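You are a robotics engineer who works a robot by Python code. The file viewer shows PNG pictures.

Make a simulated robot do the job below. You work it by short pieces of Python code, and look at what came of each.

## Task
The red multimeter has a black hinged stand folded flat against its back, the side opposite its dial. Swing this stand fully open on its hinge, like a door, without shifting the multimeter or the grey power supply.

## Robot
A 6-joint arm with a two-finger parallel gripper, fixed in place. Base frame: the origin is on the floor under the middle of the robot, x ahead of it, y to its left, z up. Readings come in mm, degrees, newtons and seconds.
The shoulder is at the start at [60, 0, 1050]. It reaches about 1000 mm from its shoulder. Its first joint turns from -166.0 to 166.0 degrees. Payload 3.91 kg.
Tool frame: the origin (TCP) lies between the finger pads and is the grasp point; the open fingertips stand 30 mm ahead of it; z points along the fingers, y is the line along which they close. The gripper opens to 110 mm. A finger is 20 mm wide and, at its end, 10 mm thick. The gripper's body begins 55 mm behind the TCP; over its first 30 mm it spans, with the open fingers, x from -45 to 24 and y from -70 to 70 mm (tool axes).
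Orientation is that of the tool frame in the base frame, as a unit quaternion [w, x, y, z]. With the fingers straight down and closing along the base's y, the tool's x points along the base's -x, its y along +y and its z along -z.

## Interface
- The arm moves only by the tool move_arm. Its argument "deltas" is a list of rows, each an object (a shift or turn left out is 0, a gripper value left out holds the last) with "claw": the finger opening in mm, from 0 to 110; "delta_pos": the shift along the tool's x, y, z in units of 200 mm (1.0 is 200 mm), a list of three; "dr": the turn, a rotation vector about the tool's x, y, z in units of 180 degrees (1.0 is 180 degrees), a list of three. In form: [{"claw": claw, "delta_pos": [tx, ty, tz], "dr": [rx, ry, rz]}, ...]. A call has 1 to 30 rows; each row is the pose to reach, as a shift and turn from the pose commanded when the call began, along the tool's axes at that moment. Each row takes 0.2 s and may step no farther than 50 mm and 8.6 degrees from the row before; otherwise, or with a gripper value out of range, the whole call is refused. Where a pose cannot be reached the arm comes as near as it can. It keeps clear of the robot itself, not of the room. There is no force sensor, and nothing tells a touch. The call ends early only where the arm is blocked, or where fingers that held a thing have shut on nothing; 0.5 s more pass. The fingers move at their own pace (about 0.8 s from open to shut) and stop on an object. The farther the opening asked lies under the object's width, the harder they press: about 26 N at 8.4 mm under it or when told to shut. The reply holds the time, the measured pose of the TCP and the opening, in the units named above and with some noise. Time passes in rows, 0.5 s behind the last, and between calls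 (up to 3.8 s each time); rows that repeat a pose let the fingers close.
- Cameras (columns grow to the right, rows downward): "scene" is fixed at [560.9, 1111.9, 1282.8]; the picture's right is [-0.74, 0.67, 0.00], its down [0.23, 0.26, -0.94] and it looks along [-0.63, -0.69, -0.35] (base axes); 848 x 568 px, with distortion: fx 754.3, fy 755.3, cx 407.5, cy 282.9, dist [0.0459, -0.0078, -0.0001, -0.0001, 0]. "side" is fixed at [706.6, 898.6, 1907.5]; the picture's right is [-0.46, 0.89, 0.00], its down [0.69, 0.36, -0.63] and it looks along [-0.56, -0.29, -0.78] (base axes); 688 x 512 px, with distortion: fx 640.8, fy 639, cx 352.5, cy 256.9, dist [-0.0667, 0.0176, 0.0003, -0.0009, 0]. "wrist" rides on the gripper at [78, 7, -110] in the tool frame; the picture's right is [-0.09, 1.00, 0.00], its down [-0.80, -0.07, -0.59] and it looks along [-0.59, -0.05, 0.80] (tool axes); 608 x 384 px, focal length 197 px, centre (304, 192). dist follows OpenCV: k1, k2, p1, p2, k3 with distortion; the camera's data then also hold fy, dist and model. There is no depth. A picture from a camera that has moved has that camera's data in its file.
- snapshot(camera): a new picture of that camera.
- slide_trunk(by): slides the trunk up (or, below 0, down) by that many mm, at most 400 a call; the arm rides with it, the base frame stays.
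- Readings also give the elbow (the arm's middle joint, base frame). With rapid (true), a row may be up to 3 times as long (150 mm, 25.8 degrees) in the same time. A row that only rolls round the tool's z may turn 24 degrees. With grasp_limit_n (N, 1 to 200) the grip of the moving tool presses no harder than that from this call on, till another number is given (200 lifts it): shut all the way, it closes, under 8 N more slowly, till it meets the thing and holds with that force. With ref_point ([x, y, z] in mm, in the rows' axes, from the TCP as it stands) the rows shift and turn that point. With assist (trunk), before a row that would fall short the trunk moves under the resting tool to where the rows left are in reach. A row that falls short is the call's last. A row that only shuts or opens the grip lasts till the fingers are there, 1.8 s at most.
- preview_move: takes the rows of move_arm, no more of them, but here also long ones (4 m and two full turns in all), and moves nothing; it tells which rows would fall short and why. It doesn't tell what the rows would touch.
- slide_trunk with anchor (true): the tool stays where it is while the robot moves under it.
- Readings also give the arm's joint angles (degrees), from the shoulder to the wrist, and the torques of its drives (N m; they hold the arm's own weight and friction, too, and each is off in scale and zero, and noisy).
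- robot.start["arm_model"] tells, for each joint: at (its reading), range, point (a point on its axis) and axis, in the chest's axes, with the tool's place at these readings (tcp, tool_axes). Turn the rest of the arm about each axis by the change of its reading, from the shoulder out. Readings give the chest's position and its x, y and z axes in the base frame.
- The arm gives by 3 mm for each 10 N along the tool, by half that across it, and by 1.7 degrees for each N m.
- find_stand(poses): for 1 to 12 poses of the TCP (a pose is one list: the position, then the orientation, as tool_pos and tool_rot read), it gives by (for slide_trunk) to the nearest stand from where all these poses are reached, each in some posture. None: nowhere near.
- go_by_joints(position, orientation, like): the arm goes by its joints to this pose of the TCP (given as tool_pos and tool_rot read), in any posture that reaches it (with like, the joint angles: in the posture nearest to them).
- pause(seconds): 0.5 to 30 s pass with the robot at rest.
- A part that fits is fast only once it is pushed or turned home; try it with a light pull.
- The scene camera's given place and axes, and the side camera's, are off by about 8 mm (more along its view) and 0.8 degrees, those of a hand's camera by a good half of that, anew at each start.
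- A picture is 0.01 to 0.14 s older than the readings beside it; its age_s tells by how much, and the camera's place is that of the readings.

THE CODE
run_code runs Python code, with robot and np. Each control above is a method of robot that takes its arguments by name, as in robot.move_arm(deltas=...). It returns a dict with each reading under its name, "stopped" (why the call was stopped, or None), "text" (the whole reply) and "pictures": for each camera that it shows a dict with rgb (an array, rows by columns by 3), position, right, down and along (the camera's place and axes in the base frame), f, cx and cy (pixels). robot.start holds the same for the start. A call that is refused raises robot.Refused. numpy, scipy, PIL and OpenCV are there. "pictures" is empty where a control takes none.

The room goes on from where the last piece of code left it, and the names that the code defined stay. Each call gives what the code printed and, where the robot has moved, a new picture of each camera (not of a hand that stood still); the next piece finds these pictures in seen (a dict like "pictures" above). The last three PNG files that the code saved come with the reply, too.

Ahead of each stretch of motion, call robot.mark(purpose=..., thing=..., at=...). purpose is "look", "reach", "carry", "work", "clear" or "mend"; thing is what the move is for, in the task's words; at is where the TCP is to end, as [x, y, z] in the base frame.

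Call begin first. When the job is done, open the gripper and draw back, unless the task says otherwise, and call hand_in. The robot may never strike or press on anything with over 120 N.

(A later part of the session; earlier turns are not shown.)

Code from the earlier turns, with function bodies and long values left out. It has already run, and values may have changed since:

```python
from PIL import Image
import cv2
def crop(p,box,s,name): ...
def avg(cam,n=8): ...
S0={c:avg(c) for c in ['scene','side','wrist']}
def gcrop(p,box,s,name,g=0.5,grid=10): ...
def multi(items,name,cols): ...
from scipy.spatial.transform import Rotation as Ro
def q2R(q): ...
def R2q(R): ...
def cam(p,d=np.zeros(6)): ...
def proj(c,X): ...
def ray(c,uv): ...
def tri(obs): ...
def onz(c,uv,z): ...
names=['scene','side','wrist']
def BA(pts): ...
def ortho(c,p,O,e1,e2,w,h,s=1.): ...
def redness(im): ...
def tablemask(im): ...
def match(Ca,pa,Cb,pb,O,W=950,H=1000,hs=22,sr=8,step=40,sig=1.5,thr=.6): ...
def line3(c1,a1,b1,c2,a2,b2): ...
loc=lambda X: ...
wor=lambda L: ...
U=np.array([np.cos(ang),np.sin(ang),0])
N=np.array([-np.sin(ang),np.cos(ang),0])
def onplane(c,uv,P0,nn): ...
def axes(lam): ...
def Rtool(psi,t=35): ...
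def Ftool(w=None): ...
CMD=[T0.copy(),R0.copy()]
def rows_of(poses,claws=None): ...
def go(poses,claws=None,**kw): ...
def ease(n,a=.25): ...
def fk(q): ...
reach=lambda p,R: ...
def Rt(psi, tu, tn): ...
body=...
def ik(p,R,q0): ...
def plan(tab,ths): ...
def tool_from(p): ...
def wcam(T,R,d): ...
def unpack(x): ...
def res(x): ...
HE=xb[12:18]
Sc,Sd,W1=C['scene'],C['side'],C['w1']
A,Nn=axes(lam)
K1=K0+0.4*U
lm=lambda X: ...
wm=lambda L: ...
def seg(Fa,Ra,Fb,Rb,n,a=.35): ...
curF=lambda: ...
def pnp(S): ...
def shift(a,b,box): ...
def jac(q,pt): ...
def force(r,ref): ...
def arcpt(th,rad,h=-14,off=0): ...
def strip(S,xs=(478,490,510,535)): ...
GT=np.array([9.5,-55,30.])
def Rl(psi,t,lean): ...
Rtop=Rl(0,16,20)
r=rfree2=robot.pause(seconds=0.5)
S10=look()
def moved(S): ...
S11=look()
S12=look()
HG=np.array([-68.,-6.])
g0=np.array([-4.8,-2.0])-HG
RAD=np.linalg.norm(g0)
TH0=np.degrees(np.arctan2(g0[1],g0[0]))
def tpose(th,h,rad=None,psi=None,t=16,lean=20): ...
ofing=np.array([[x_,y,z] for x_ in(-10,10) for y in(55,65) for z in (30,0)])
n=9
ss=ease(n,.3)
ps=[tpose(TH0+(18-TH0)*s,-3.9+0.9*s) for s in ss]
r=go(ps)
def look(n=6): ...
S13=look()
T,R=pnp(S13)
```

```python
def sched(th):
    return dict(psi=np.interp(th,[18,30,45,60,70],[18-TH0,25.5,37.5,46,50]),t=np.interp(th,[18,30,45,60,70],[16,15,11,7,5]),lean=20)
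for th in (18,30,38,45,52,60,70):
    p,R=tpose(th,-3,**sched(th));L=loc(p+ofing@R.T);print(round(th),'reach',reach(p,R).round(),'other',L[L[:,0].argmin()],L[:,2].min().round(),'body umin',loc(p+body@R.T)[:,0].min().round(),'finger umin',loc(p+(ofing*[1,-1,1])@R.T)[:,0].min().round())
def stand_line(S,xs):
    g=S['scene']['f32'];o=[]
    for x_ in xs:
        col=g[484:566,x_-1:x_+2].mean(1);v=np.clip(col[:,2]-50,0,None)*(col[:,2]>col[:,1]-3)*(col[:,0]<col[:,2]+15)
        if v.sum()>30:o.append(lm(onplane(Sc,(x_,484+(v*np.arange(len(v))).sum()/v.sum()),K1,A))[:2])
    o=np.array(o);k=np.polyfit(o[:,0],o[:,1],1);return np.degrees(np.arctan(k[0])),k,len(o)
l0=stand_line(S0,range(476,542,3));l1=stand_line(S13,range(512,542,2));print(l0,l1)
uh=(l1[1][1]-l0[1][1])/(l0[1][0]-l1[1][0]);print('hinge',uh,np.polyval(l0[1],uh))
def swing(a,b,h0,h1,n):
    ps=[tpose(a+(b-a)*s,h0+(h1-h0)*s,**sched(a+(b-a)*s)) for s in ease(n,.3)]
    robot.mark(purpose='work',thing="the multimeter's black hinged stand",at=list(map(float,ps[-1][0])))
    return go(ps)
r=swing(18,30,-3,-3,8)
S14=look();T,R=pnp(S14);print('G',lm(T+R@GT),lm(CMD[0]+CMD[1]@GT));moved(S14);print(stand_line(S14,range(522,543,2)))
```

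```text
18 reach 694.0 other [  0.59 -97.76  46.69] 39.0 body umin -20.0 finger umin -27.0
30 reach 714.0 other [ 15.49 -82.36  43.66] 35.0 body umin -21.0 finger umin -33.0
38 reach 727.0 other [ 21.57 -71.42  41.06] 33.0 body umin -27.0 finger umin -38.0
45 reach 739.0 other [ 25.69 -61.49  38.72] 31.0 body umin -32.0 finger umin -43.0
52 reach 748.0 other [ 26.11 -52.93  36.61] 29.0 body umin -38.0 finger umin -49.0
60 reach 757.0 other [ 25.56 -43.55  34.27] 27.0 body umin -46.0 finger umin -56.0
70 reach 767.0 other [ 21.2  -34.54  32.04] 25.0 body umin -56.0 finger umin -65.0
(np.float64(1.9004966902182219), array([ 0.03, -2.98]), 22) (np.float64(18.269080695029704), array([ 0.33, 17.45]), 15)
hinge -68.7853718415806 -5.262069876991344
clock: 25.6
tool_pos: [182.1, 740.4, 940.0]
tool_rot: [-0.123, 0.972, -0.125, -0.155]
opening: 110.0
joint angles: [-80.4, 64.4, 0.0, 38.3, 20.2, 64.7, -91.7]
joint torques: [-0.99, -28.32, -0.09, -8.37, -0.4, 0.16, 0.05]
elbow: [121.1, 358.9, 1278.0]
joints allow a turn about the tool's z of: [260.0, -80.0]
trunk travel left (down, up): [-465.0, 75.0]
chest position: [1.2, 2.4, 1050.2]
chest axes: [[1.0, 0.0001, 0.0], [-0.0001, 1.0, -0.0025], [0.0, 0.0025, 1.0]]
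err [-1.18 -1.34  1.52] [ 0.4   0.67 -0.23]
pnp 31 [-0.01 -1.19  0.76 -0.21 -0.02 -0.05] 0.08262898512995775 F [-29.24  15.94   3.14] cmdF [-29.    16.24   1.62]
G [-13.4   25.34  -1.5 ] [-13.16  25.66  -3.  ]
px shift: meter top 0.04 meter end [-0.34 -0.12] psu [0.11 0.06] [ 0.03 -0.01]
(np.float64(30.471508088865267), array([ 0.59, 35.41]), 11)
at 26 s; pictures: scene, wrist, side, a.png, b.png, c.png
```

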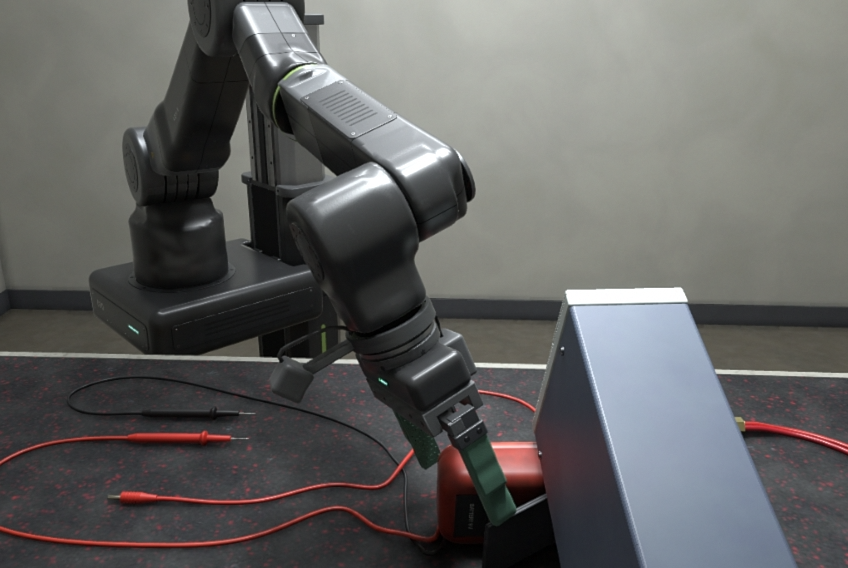

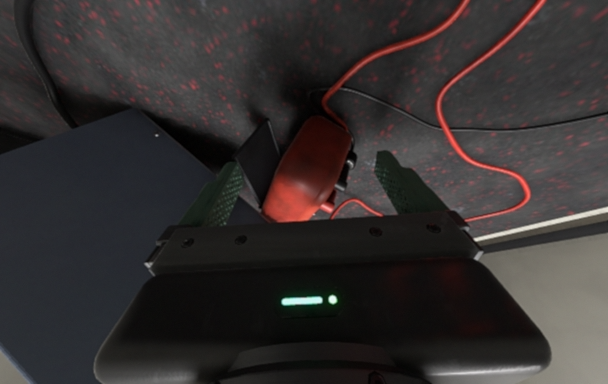

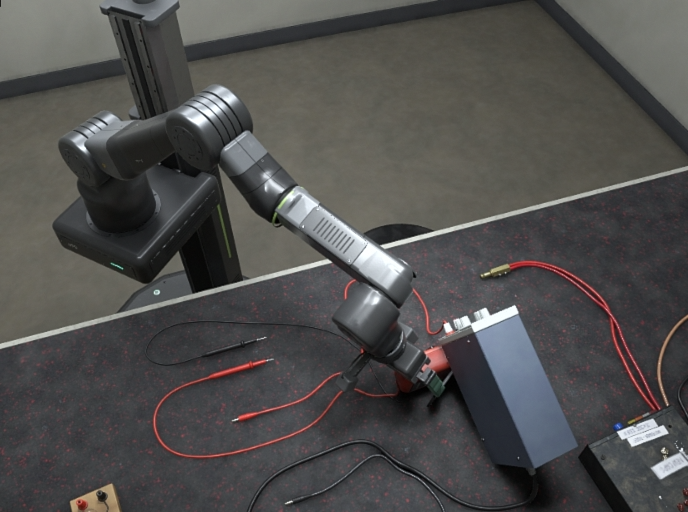

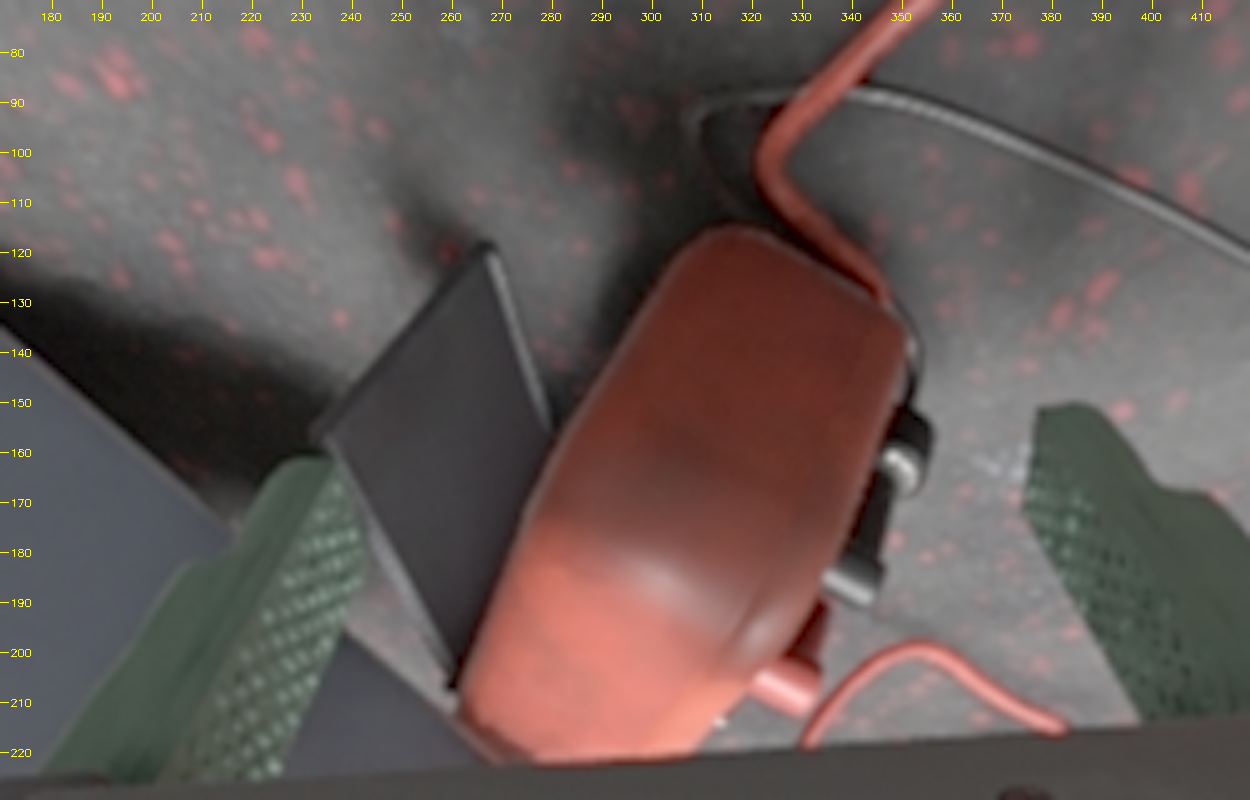

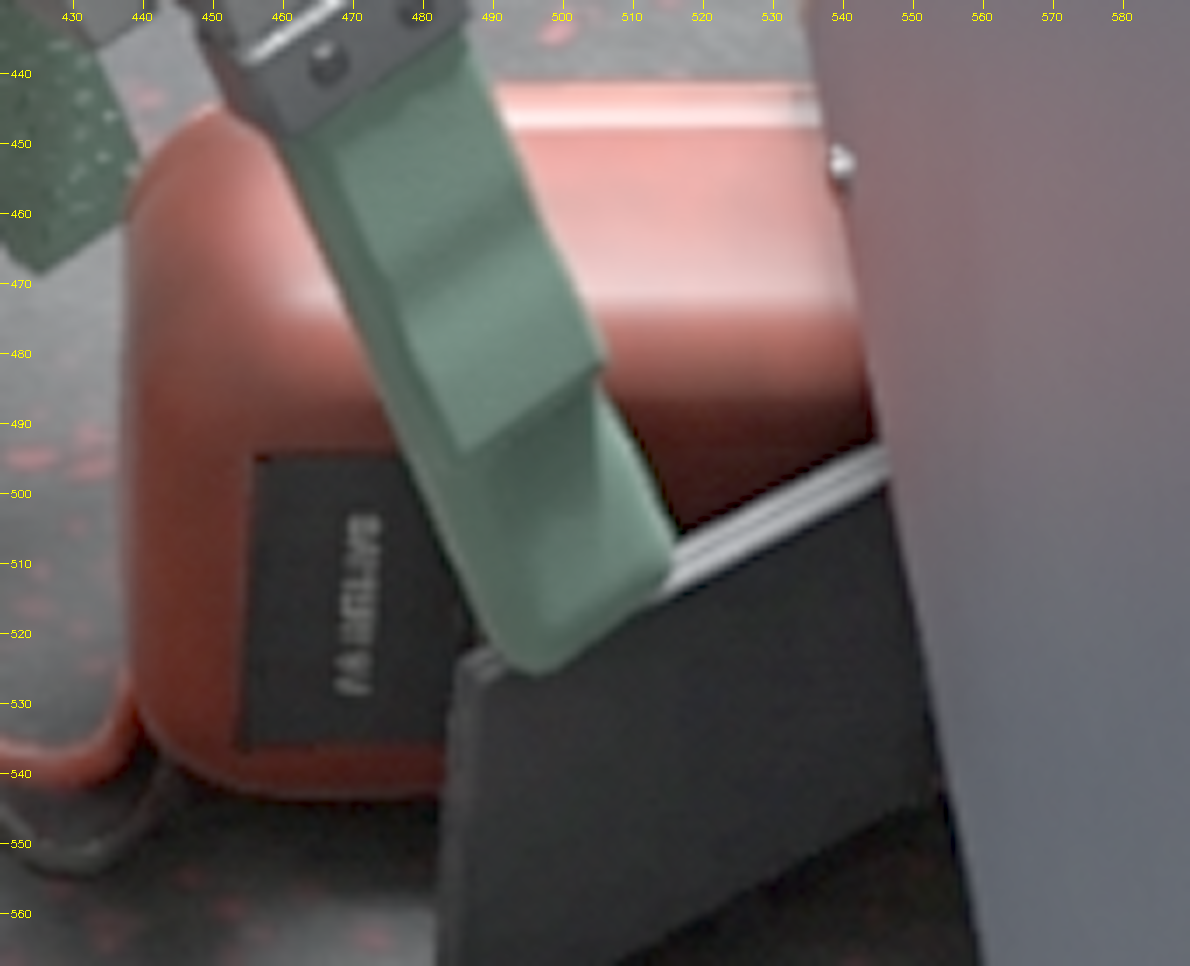

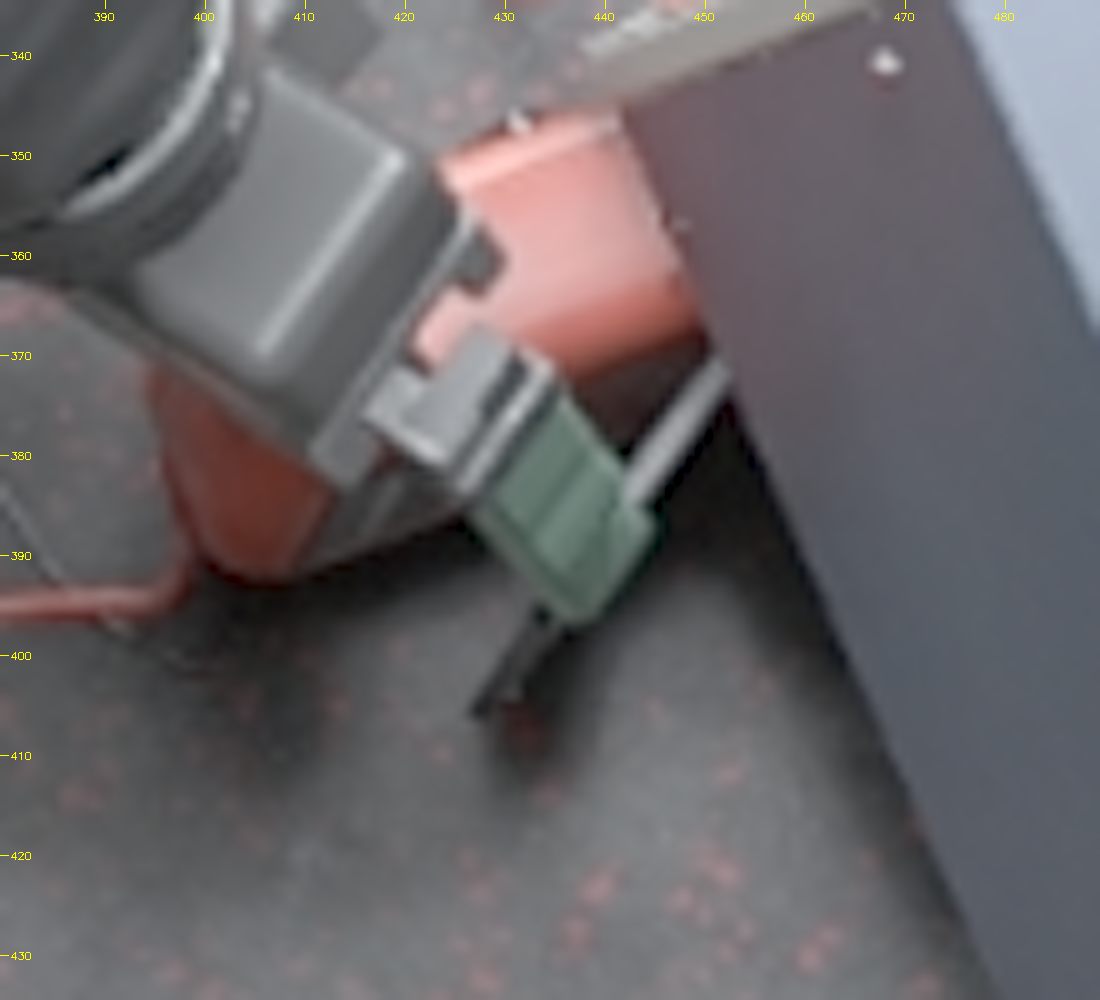

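```python
def sched(th):
    return dict(psi=np.interp(th,[30,38,60,70],[25.5,35,57,62]),t=np.interp(th,[30,45,60,70],[15,10,5,4]),lean=20)
for th in (30,38,45,52,60,70):
    p,R=tpose(th,-3,**sched(th));L=loc(p+ofing@R.T);print(round(th),'reach',reach(p,R).round(),'other',L[L[:,0].argmin()],L[:,2].min().round(),'body umin',loc(p+body@R.T)[:,0].min().round(),'finger umin',loc(p+(ofing*[1,-1,1])@R.T)[:,0].min().round())
r=swing(30,38,-3,-3.3,7)
def status(S):
    T,R=pnp(S);print('G',lm(T+R@GT),lm(CMD[0]+CMD[1]@GT));moved(S);print('label',shift(S13['scene'],S['scene'],(450,490,474,540)))
    try: print(stand_line(S,range(528,544,1)))
    except Exception as e: print(e)
    return wcam(T,R,HE)
S15=look();W15=status(S15)
```

```text
30 reach 714.0 other [ 15.49 -82.36  43.66] 35.0 body umin -21.0 finger umin -33.0
38 reach 730.0 other [ 26.8  -69.18  40.5 ] 32.0 body umin -26.0 finger umin -38.0
45 reach 742.0 other [ 32.85 -57.46  37.69] 30.0 body umin -31.0 finger umin -43.0
52 reach 754.0 other [ 37.39 -45.12  34.76] 27.0 body umin -37.0 finger umin -48.0
60 reach 767.0 other [ 40.66 -30.47  31.32] 24.0 body umin -43.0 finger umin -54.0
70 reach 780.0 other [ 36.6  -19.06  28.98] 22.0 body umin -51.0 finger umin -63.0
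clock: 27.4
tool_pos: [191.1, 747.4, 938.7]
tool_rot: [-0.116, 0.981, -0.047, -0.147]
opening: 109.5
joint angles: [-79.6, 66.9, 0.0, 33.3, 19.9, 69.5, -100.2]
joint torques: [-1.16, -26.97, -0.4, -8.35, -0.44, -1.17, 0.06]
elbow: [128.2, 369.7, 1265.9]
joints allow a turn about the tool's z of: [270.0, -70.0]
trunk travel left (down, up): [-465.0, 75.0]
chest position: [-0.5, 2.6, 1051.0]
chest axes: [[1.0, 0.0001, 0.0002], [-0.0001, 1.0, -0.0016], [-0.0002, 0.0016, 1.0]]
err [-1.82 -1.44  2.61] [ 0.7   0.08 -0.2 ]
pnp 34 [ 0.26 -1.23  0.74 -0.2  -0.09  0.03] 0.08116628752206623 F [-31.81  19.71   2.87] cmdF [-32.51  21.2    0.51]
G [-17.34  31.46  -0.83] [-18.1   32.99  -3.3 ]
px shift: meter top 0.67 meter end [-0.76 -0.81] psu [0.71 0.12] [ 0.21 -0.04]
label [0.86 1.26]
(np.float64(34.25042128072525), array([ 0.68, 43.11]), 16)
at 27 s; pictures: scene, wrist, side, a.png, b.png, c.png
```

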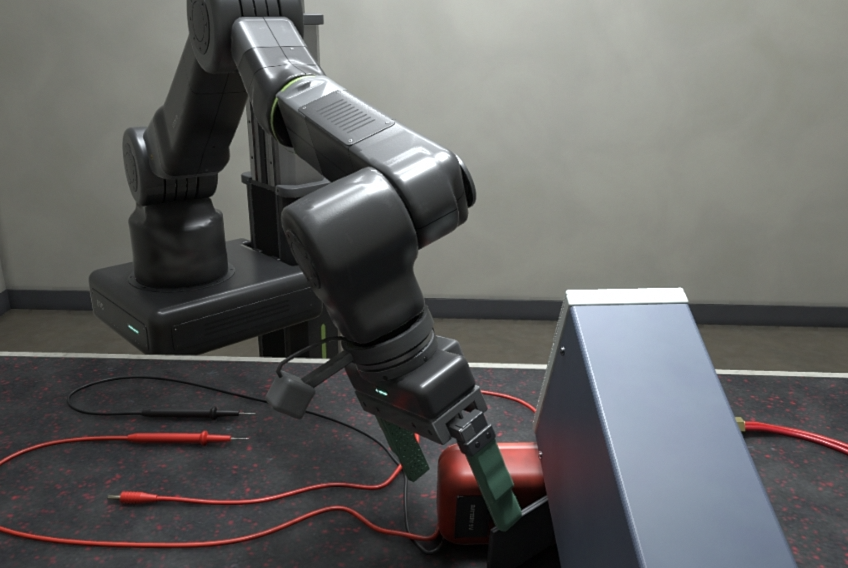

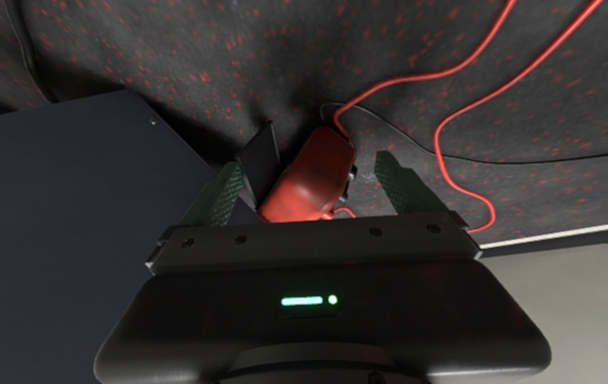

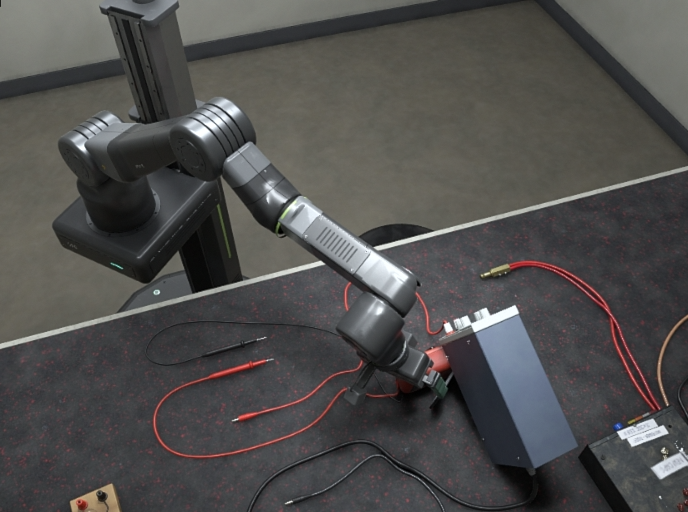

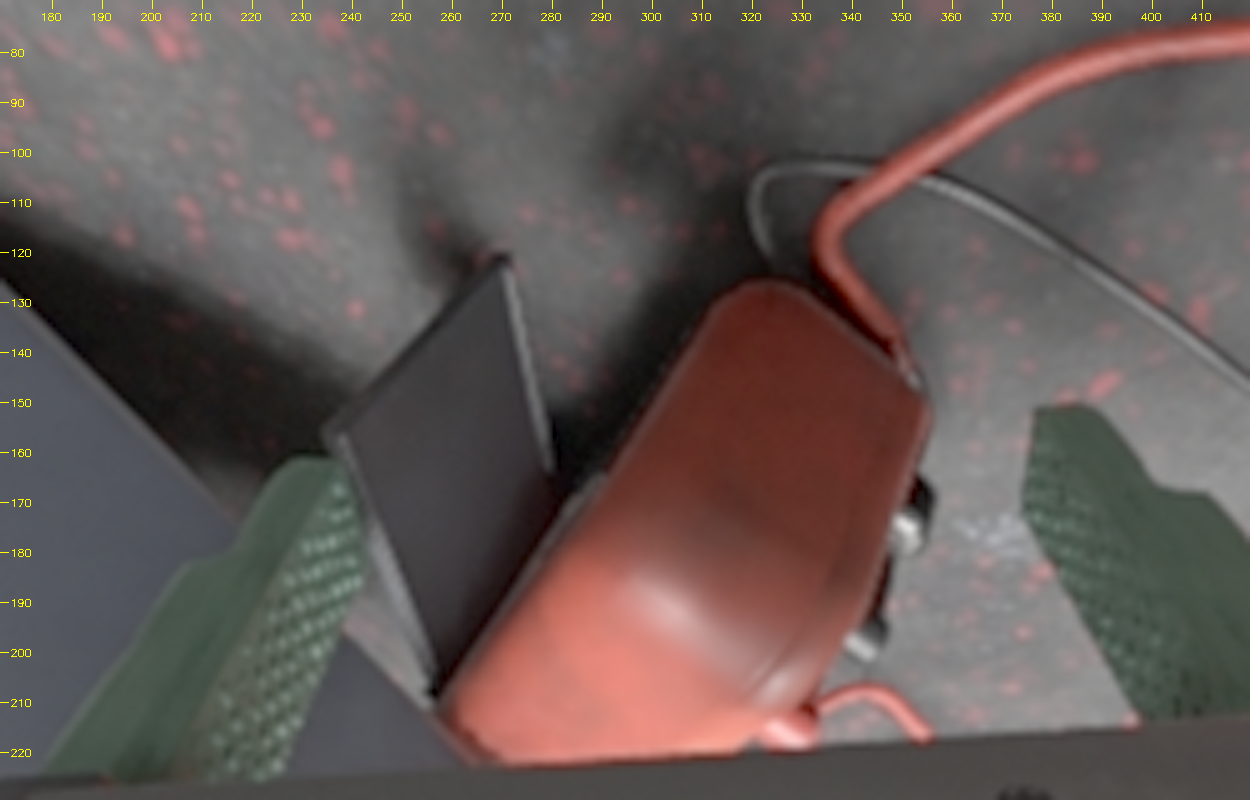

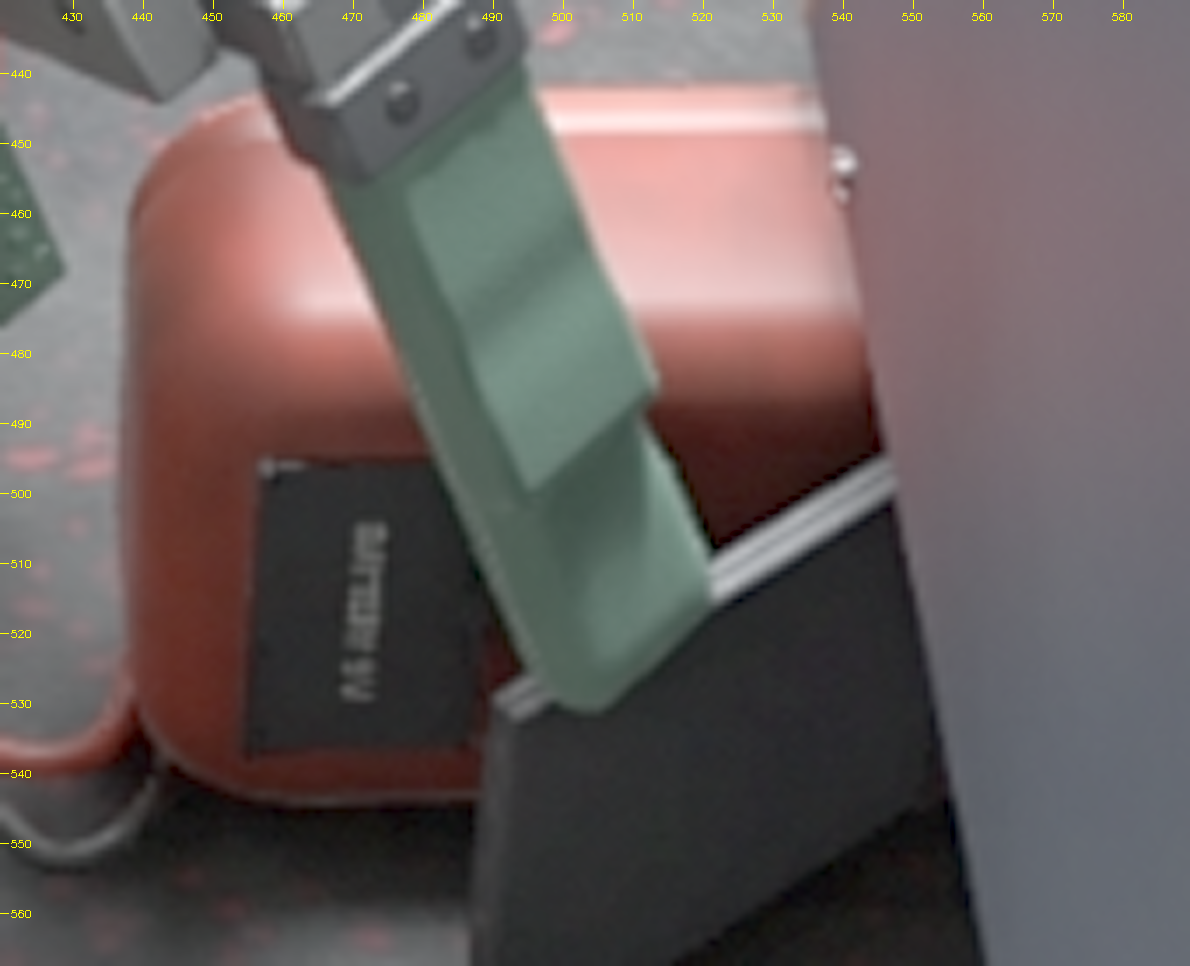

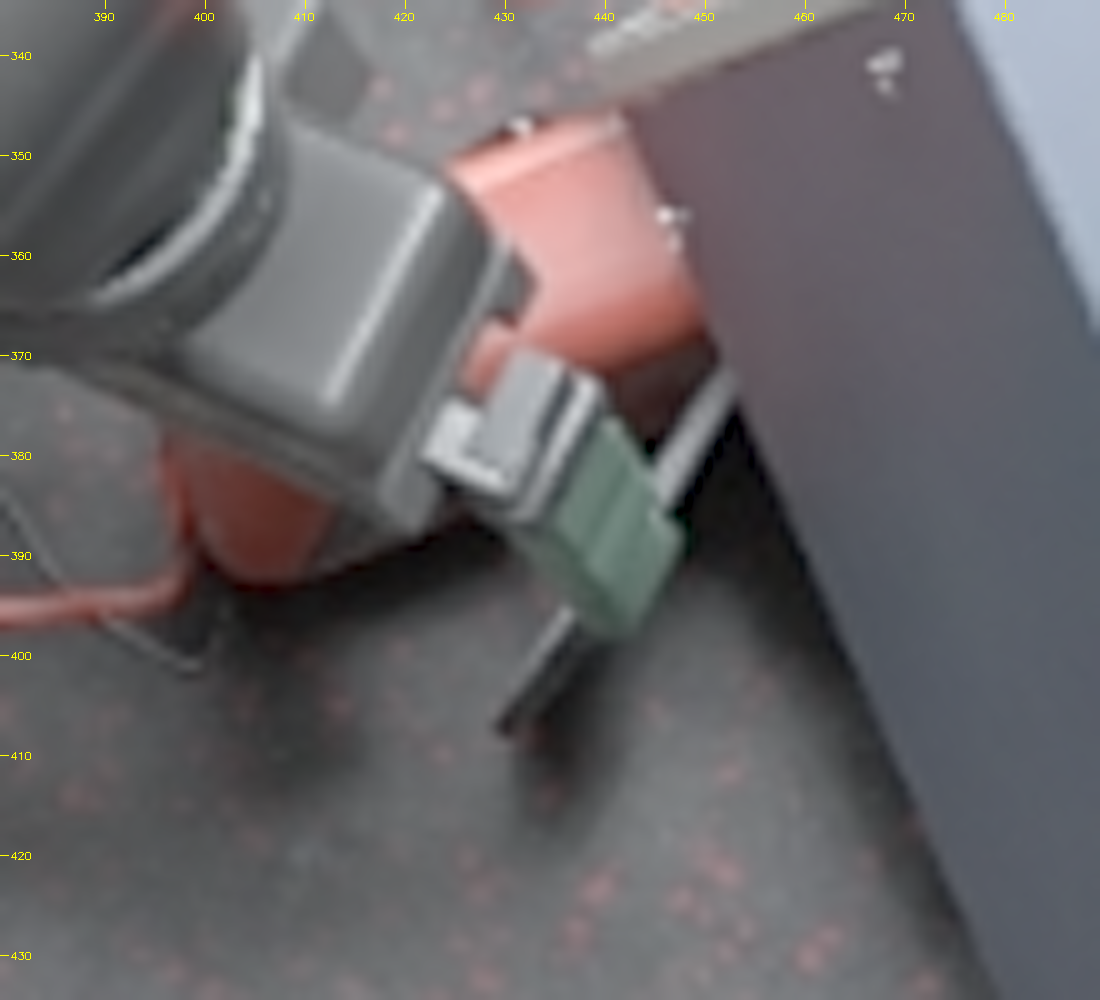

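```python
T,R=pnp(S14);W14=wcam(T,R,HE);T,R=pnp(S13);W13=wcam(T,R,HE)
print('bottom corner 18',loc(tri([(W13,(267,117.7)),(Sd,(421.8,400.7)),(Sc,(474.5,564))])))
print('bottom corner 30',loc(tri([(W14,(266.7,118.5)),(Sd,(427.3,406.3))])))
print('bottom corner 34',loc(tri([(W15,(269.7,120.7)),(Sd,(429.5,407.8))])))
print('top corner 30',loc(tri([(W14,(233.7,157)),(Sc,(486.5,525))])))
print('top corner 34',loc(tri([(W15,(236.5,157)),(Sc,(491.5,531))])))
multi([(S15['wrist'],(235,95,295,155),10,.6),(S15['wrist'],(225,170,285,230),10,.5)],'a.png',2)
```

```text
pnp 31 [-0.01 -1.19  0.76 -0.21 -0.02 -0.05] 0.08262898512995775 F [-29.24  15.94   3.14] cmdF [-32.51  21.2    0.51]
pnp 31 [ 0.68 -0.02  0.85 -0.24 -0.08 -0.01] 0.061025333659387115 F [-25.51   7.04   3.84] cmdF [-32.51  21.2    0.51]
bottom corner 18 [-4.99  4.17  4.09]
bottom corner 30 [-10.11  16.92   1.94]
bottom corner 34 [-11.95  21.52   2.48]
top corner 30 [-9.25 27.91 59.7 ]
top corner 34 [-12.58  32.88  58.7 ]
at 27 s; pictures: t.png, a.png
```

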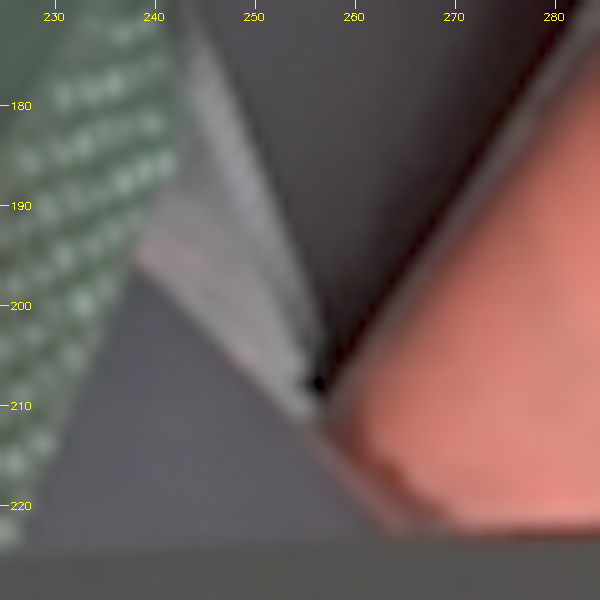

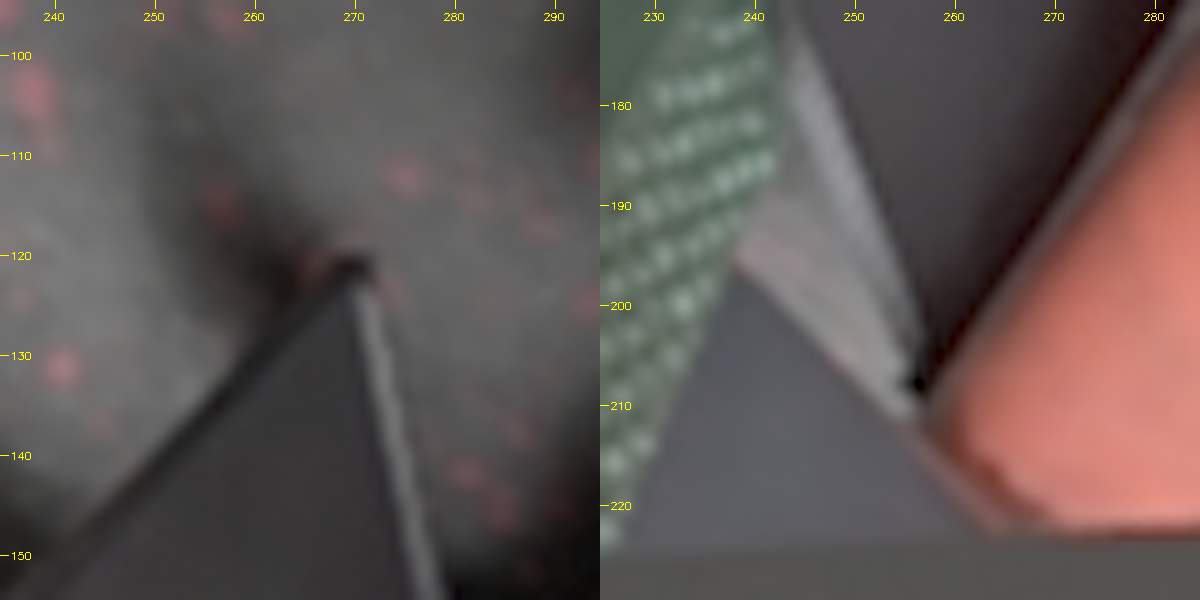

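```python
sc38=sched(38)
ps=[tpose(th,h,**sc38) for th,h in [(37.5,-2.9),(37.0,-2.1),(36.7,-1),(36.6,1),(36.6,4.5),(36.6,9),(36.6,13),(36.6,15)]]
robot.mark(purpose='clear',thing="the multimeter's black hinged stand",at=list(map(float,ps[-1][0])))
r=go(ps)
S16=look(10);W16=status(S16);print(stand_line(S16,range(500,544,2)))
print('cover',shift(S0['scene'],S16['scene'],(449,489,463,503)),shift(S0['scene'],S16['scene'],(448,528,462,541)))
```

```text
clock: 29.4
tool_pos: [193.8, 748.3, 954.9]
tool_rot: [-0.112, 0.981, -0.048, -0.15]
opening: 110.2
joint angles: [-79.5, 66.3, 0.0, 31.7, 19.9, 72.0, -99.5]
joint torques: [-1.01, -31.19, -0.07, -10.27, -0.56, -0.31, 0.06]
elbow: [127.3, 369.1, 1269.1]
joints allow a turn about the tool's z of: [270.0, -70.0]
trunk travel left (down, up): [-465.0, 75.0]
chest position: [-0.6, 2.3, 1049.6]
chest axes: [[1.0, 0.0, 0.0], [0.0, 1.0, -0.0027], [0.0, 0.0027, 1.0]]
err [-1.29 -0.96  0.57] [ 0.11  0.07 -0.2 ]
pnp 34 [ 1.74 -0.96 -0.01 -0.29  0.    0.02] 0.05566410134466082 F [-31.57  20.05  18.33] cmdF [-31.57  19.97  18.81]
G [-17.13  31.8   14.53] [-17.16  31.76  15.  ]
px shift: meter top 0.62 meter end [-0.86 -0.4 ] psu [0.75 0.11] [ 0.22 -0.03]
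label [0.88 1.18]
(np.float64(34.31311373552802), array([ 0.68, 43.25]), 16)
(np.float64(34.34767249961918), array([ 0.68, 43.3 ]), 22)
cover [1.66 1.73] [0.75 0.98]
at 29 s; pictures: scene, wrist, side, a.png, b.png, c.png
```

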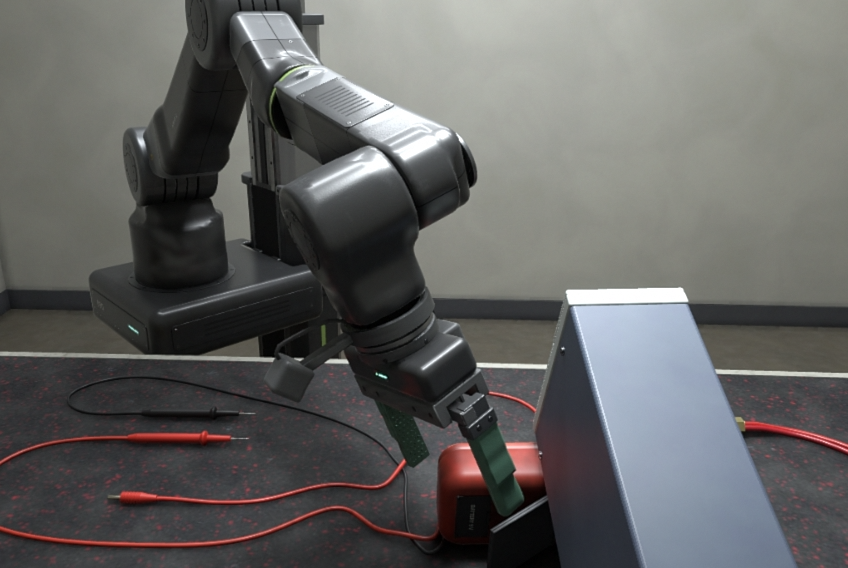

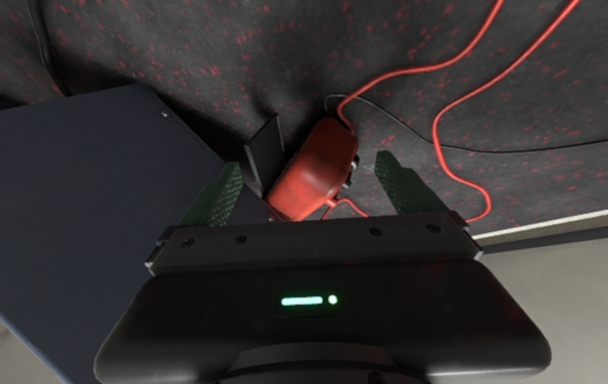

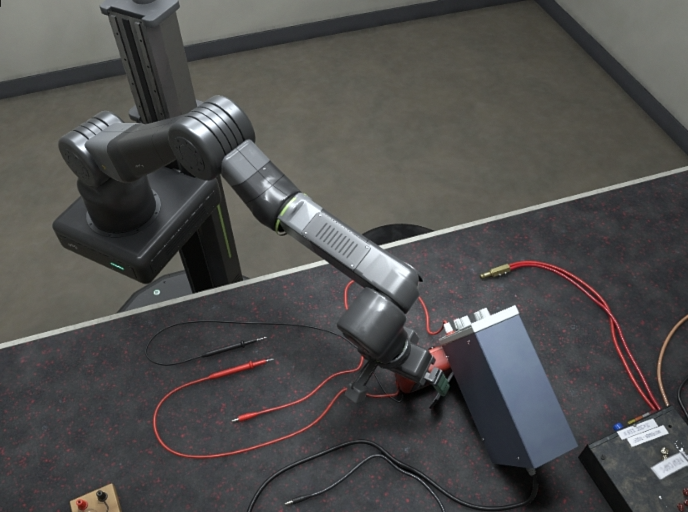

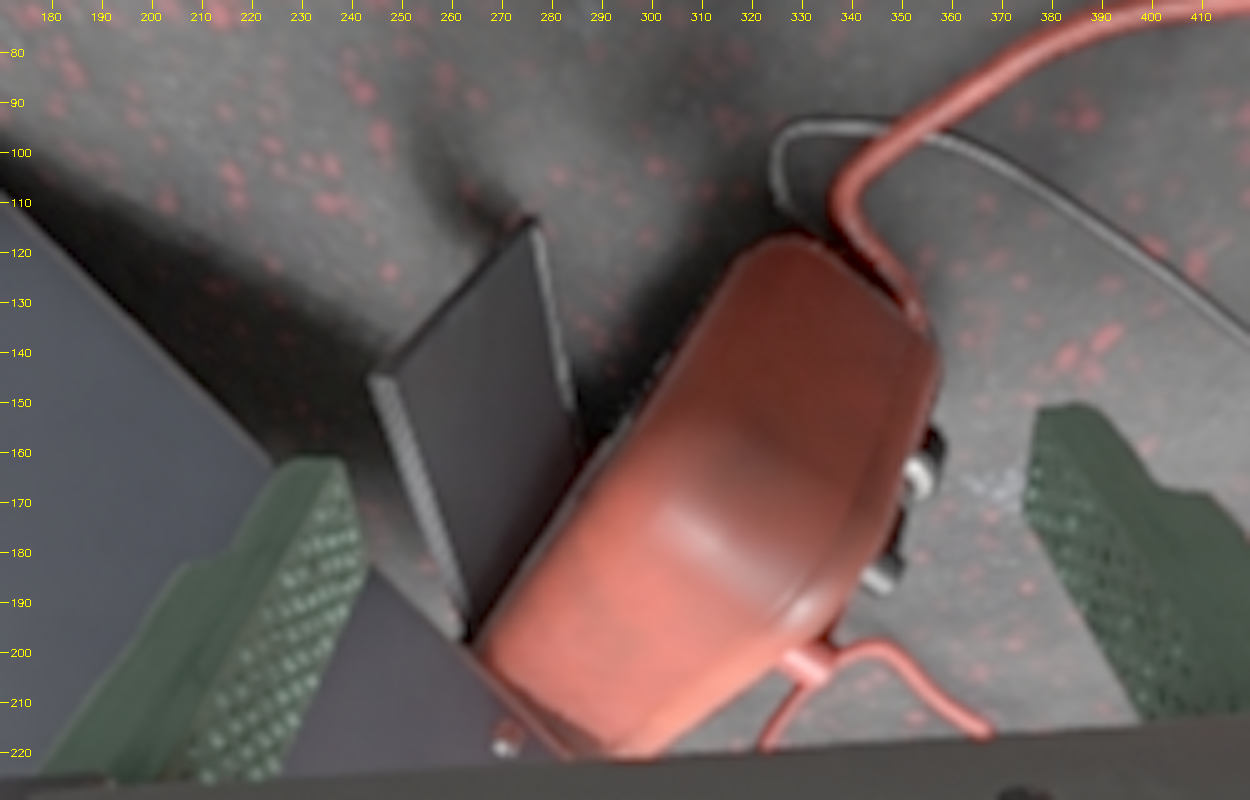

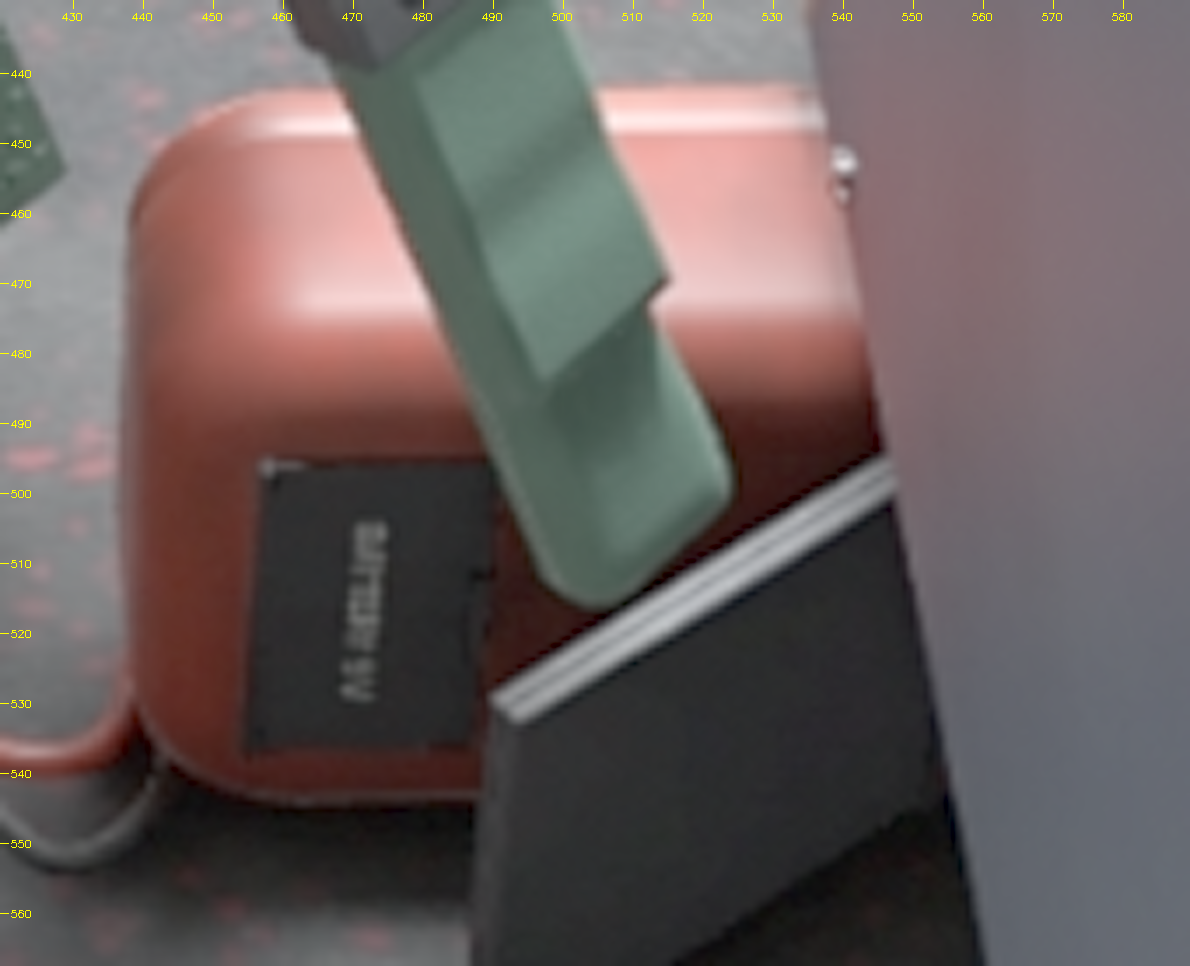

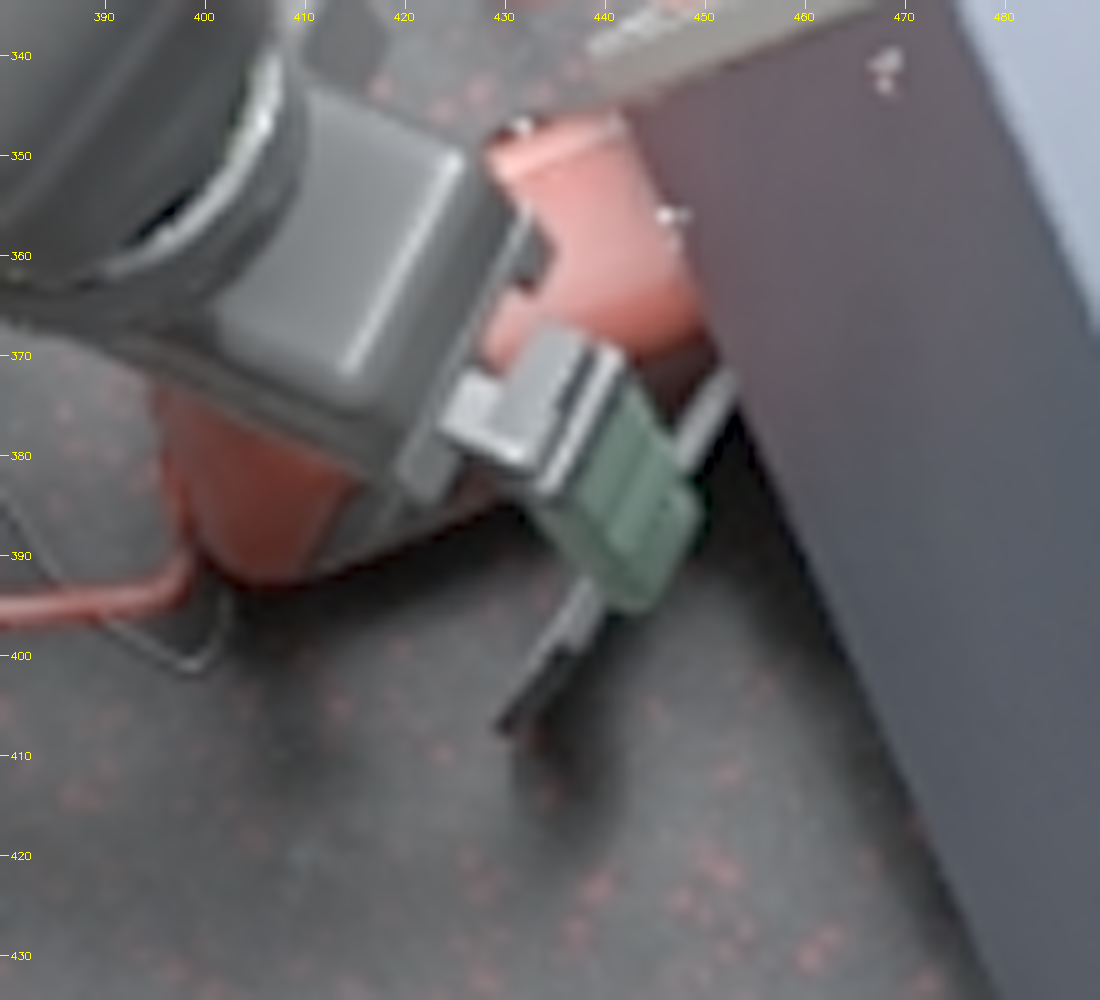

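```python
S16={c:avg(c,24) for c in names};T,R=pnp(S16);W16=wcam(T,R,HE)
def model(x):
    # x: top outer free corner (local), angle, lean, pitch, height, thickness
    c=wor(x[:3]);a,nn=axes(np.radians(x[4]));Q=Ro.from_rotvec(N*np.radians(x[5])).as_matrix()
    th=np.radians(x[3]);rr=Q@(np.cos(th)*U+np.sin(th)*nn);tg=Q@(-np.sin(th)*U+np.cos(th)*nn);a=Q@a
    return lambda s,i,b:c-rr*s-tg*x[7]*i-a*x[6]*b
def overlay(x,S,Wc,name):
    M=model(x);ims=[]
    for c,p,box,s,mx in [(Wc,S['wrist'],(235,100,295,200),10,90),(Sc,S['scene'],(480,485,560,568),10,45),(Sd,S['side'],(420,365,460,415),20,80)]:
        a=cv2.resize(p['f32'][box[1]:box[3],box[0]:box[2]],None,fx=s,fy=s,interpolation=cv2.INTER_CUBIC);a=(255*np.clip(a/mx,0,1)**.7).astype(np.uint8).copy()
        E=[((0,i,b),(66,i,b)) for i in(0,1) for b in(0,1)]+[((0,i,0),(0,i,1)) for i in (0,1)]+[((0,0,b),(0,1,b)) for b in(0,1)]
        for e0,e1_ in E:
            for t in np.linspace(0,1,25 if e0[1]==e1_[1] else 4):
                uv=(proj(c,M(*e0)*(1-t)+M(*e1_)*t)[0]-box[:2]+.5)*s;cv2.circle(a,tuple(int(v) for v in uv),1,(0,255,0),-1)
        ims.append(np.pad(a,((0,1000-a.shape[0]),(0,0),(0,0))))
    Image.fromarray(np.hstack(ims[:2])).save(name+'1.png');Image.fromarray(ims[2]).save(name+'2.png')
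c0=loc(tri([(W16,(243.3,144.5)),(Sc,(493.3,533.3)),(Sd,(437.8,399.5))]));c1=loc(tri([(W16,(248.3,144.8)),(Sc,(489.7,529.3))]));print(c0,c1)
x0=np.r_[c0,34.3,10,0,56,6]
overlay(x0,S16,W16,'o');print(loc(model(x0)(0,0,1)))
```

```text
pnp 35 [ 1.74 -0.96 -0.01 -0.29  0.    0.02] 0.05719689958031182 F [-31.57  20.06  18.33] cmdF [-31.57  19.97  18.81]
[-13.94  35.48  58.34] [-11.08  31.64  58.61]
[-13.94  25.75   3.19]
at 29 s; pictures: o1.png, o2.png
```

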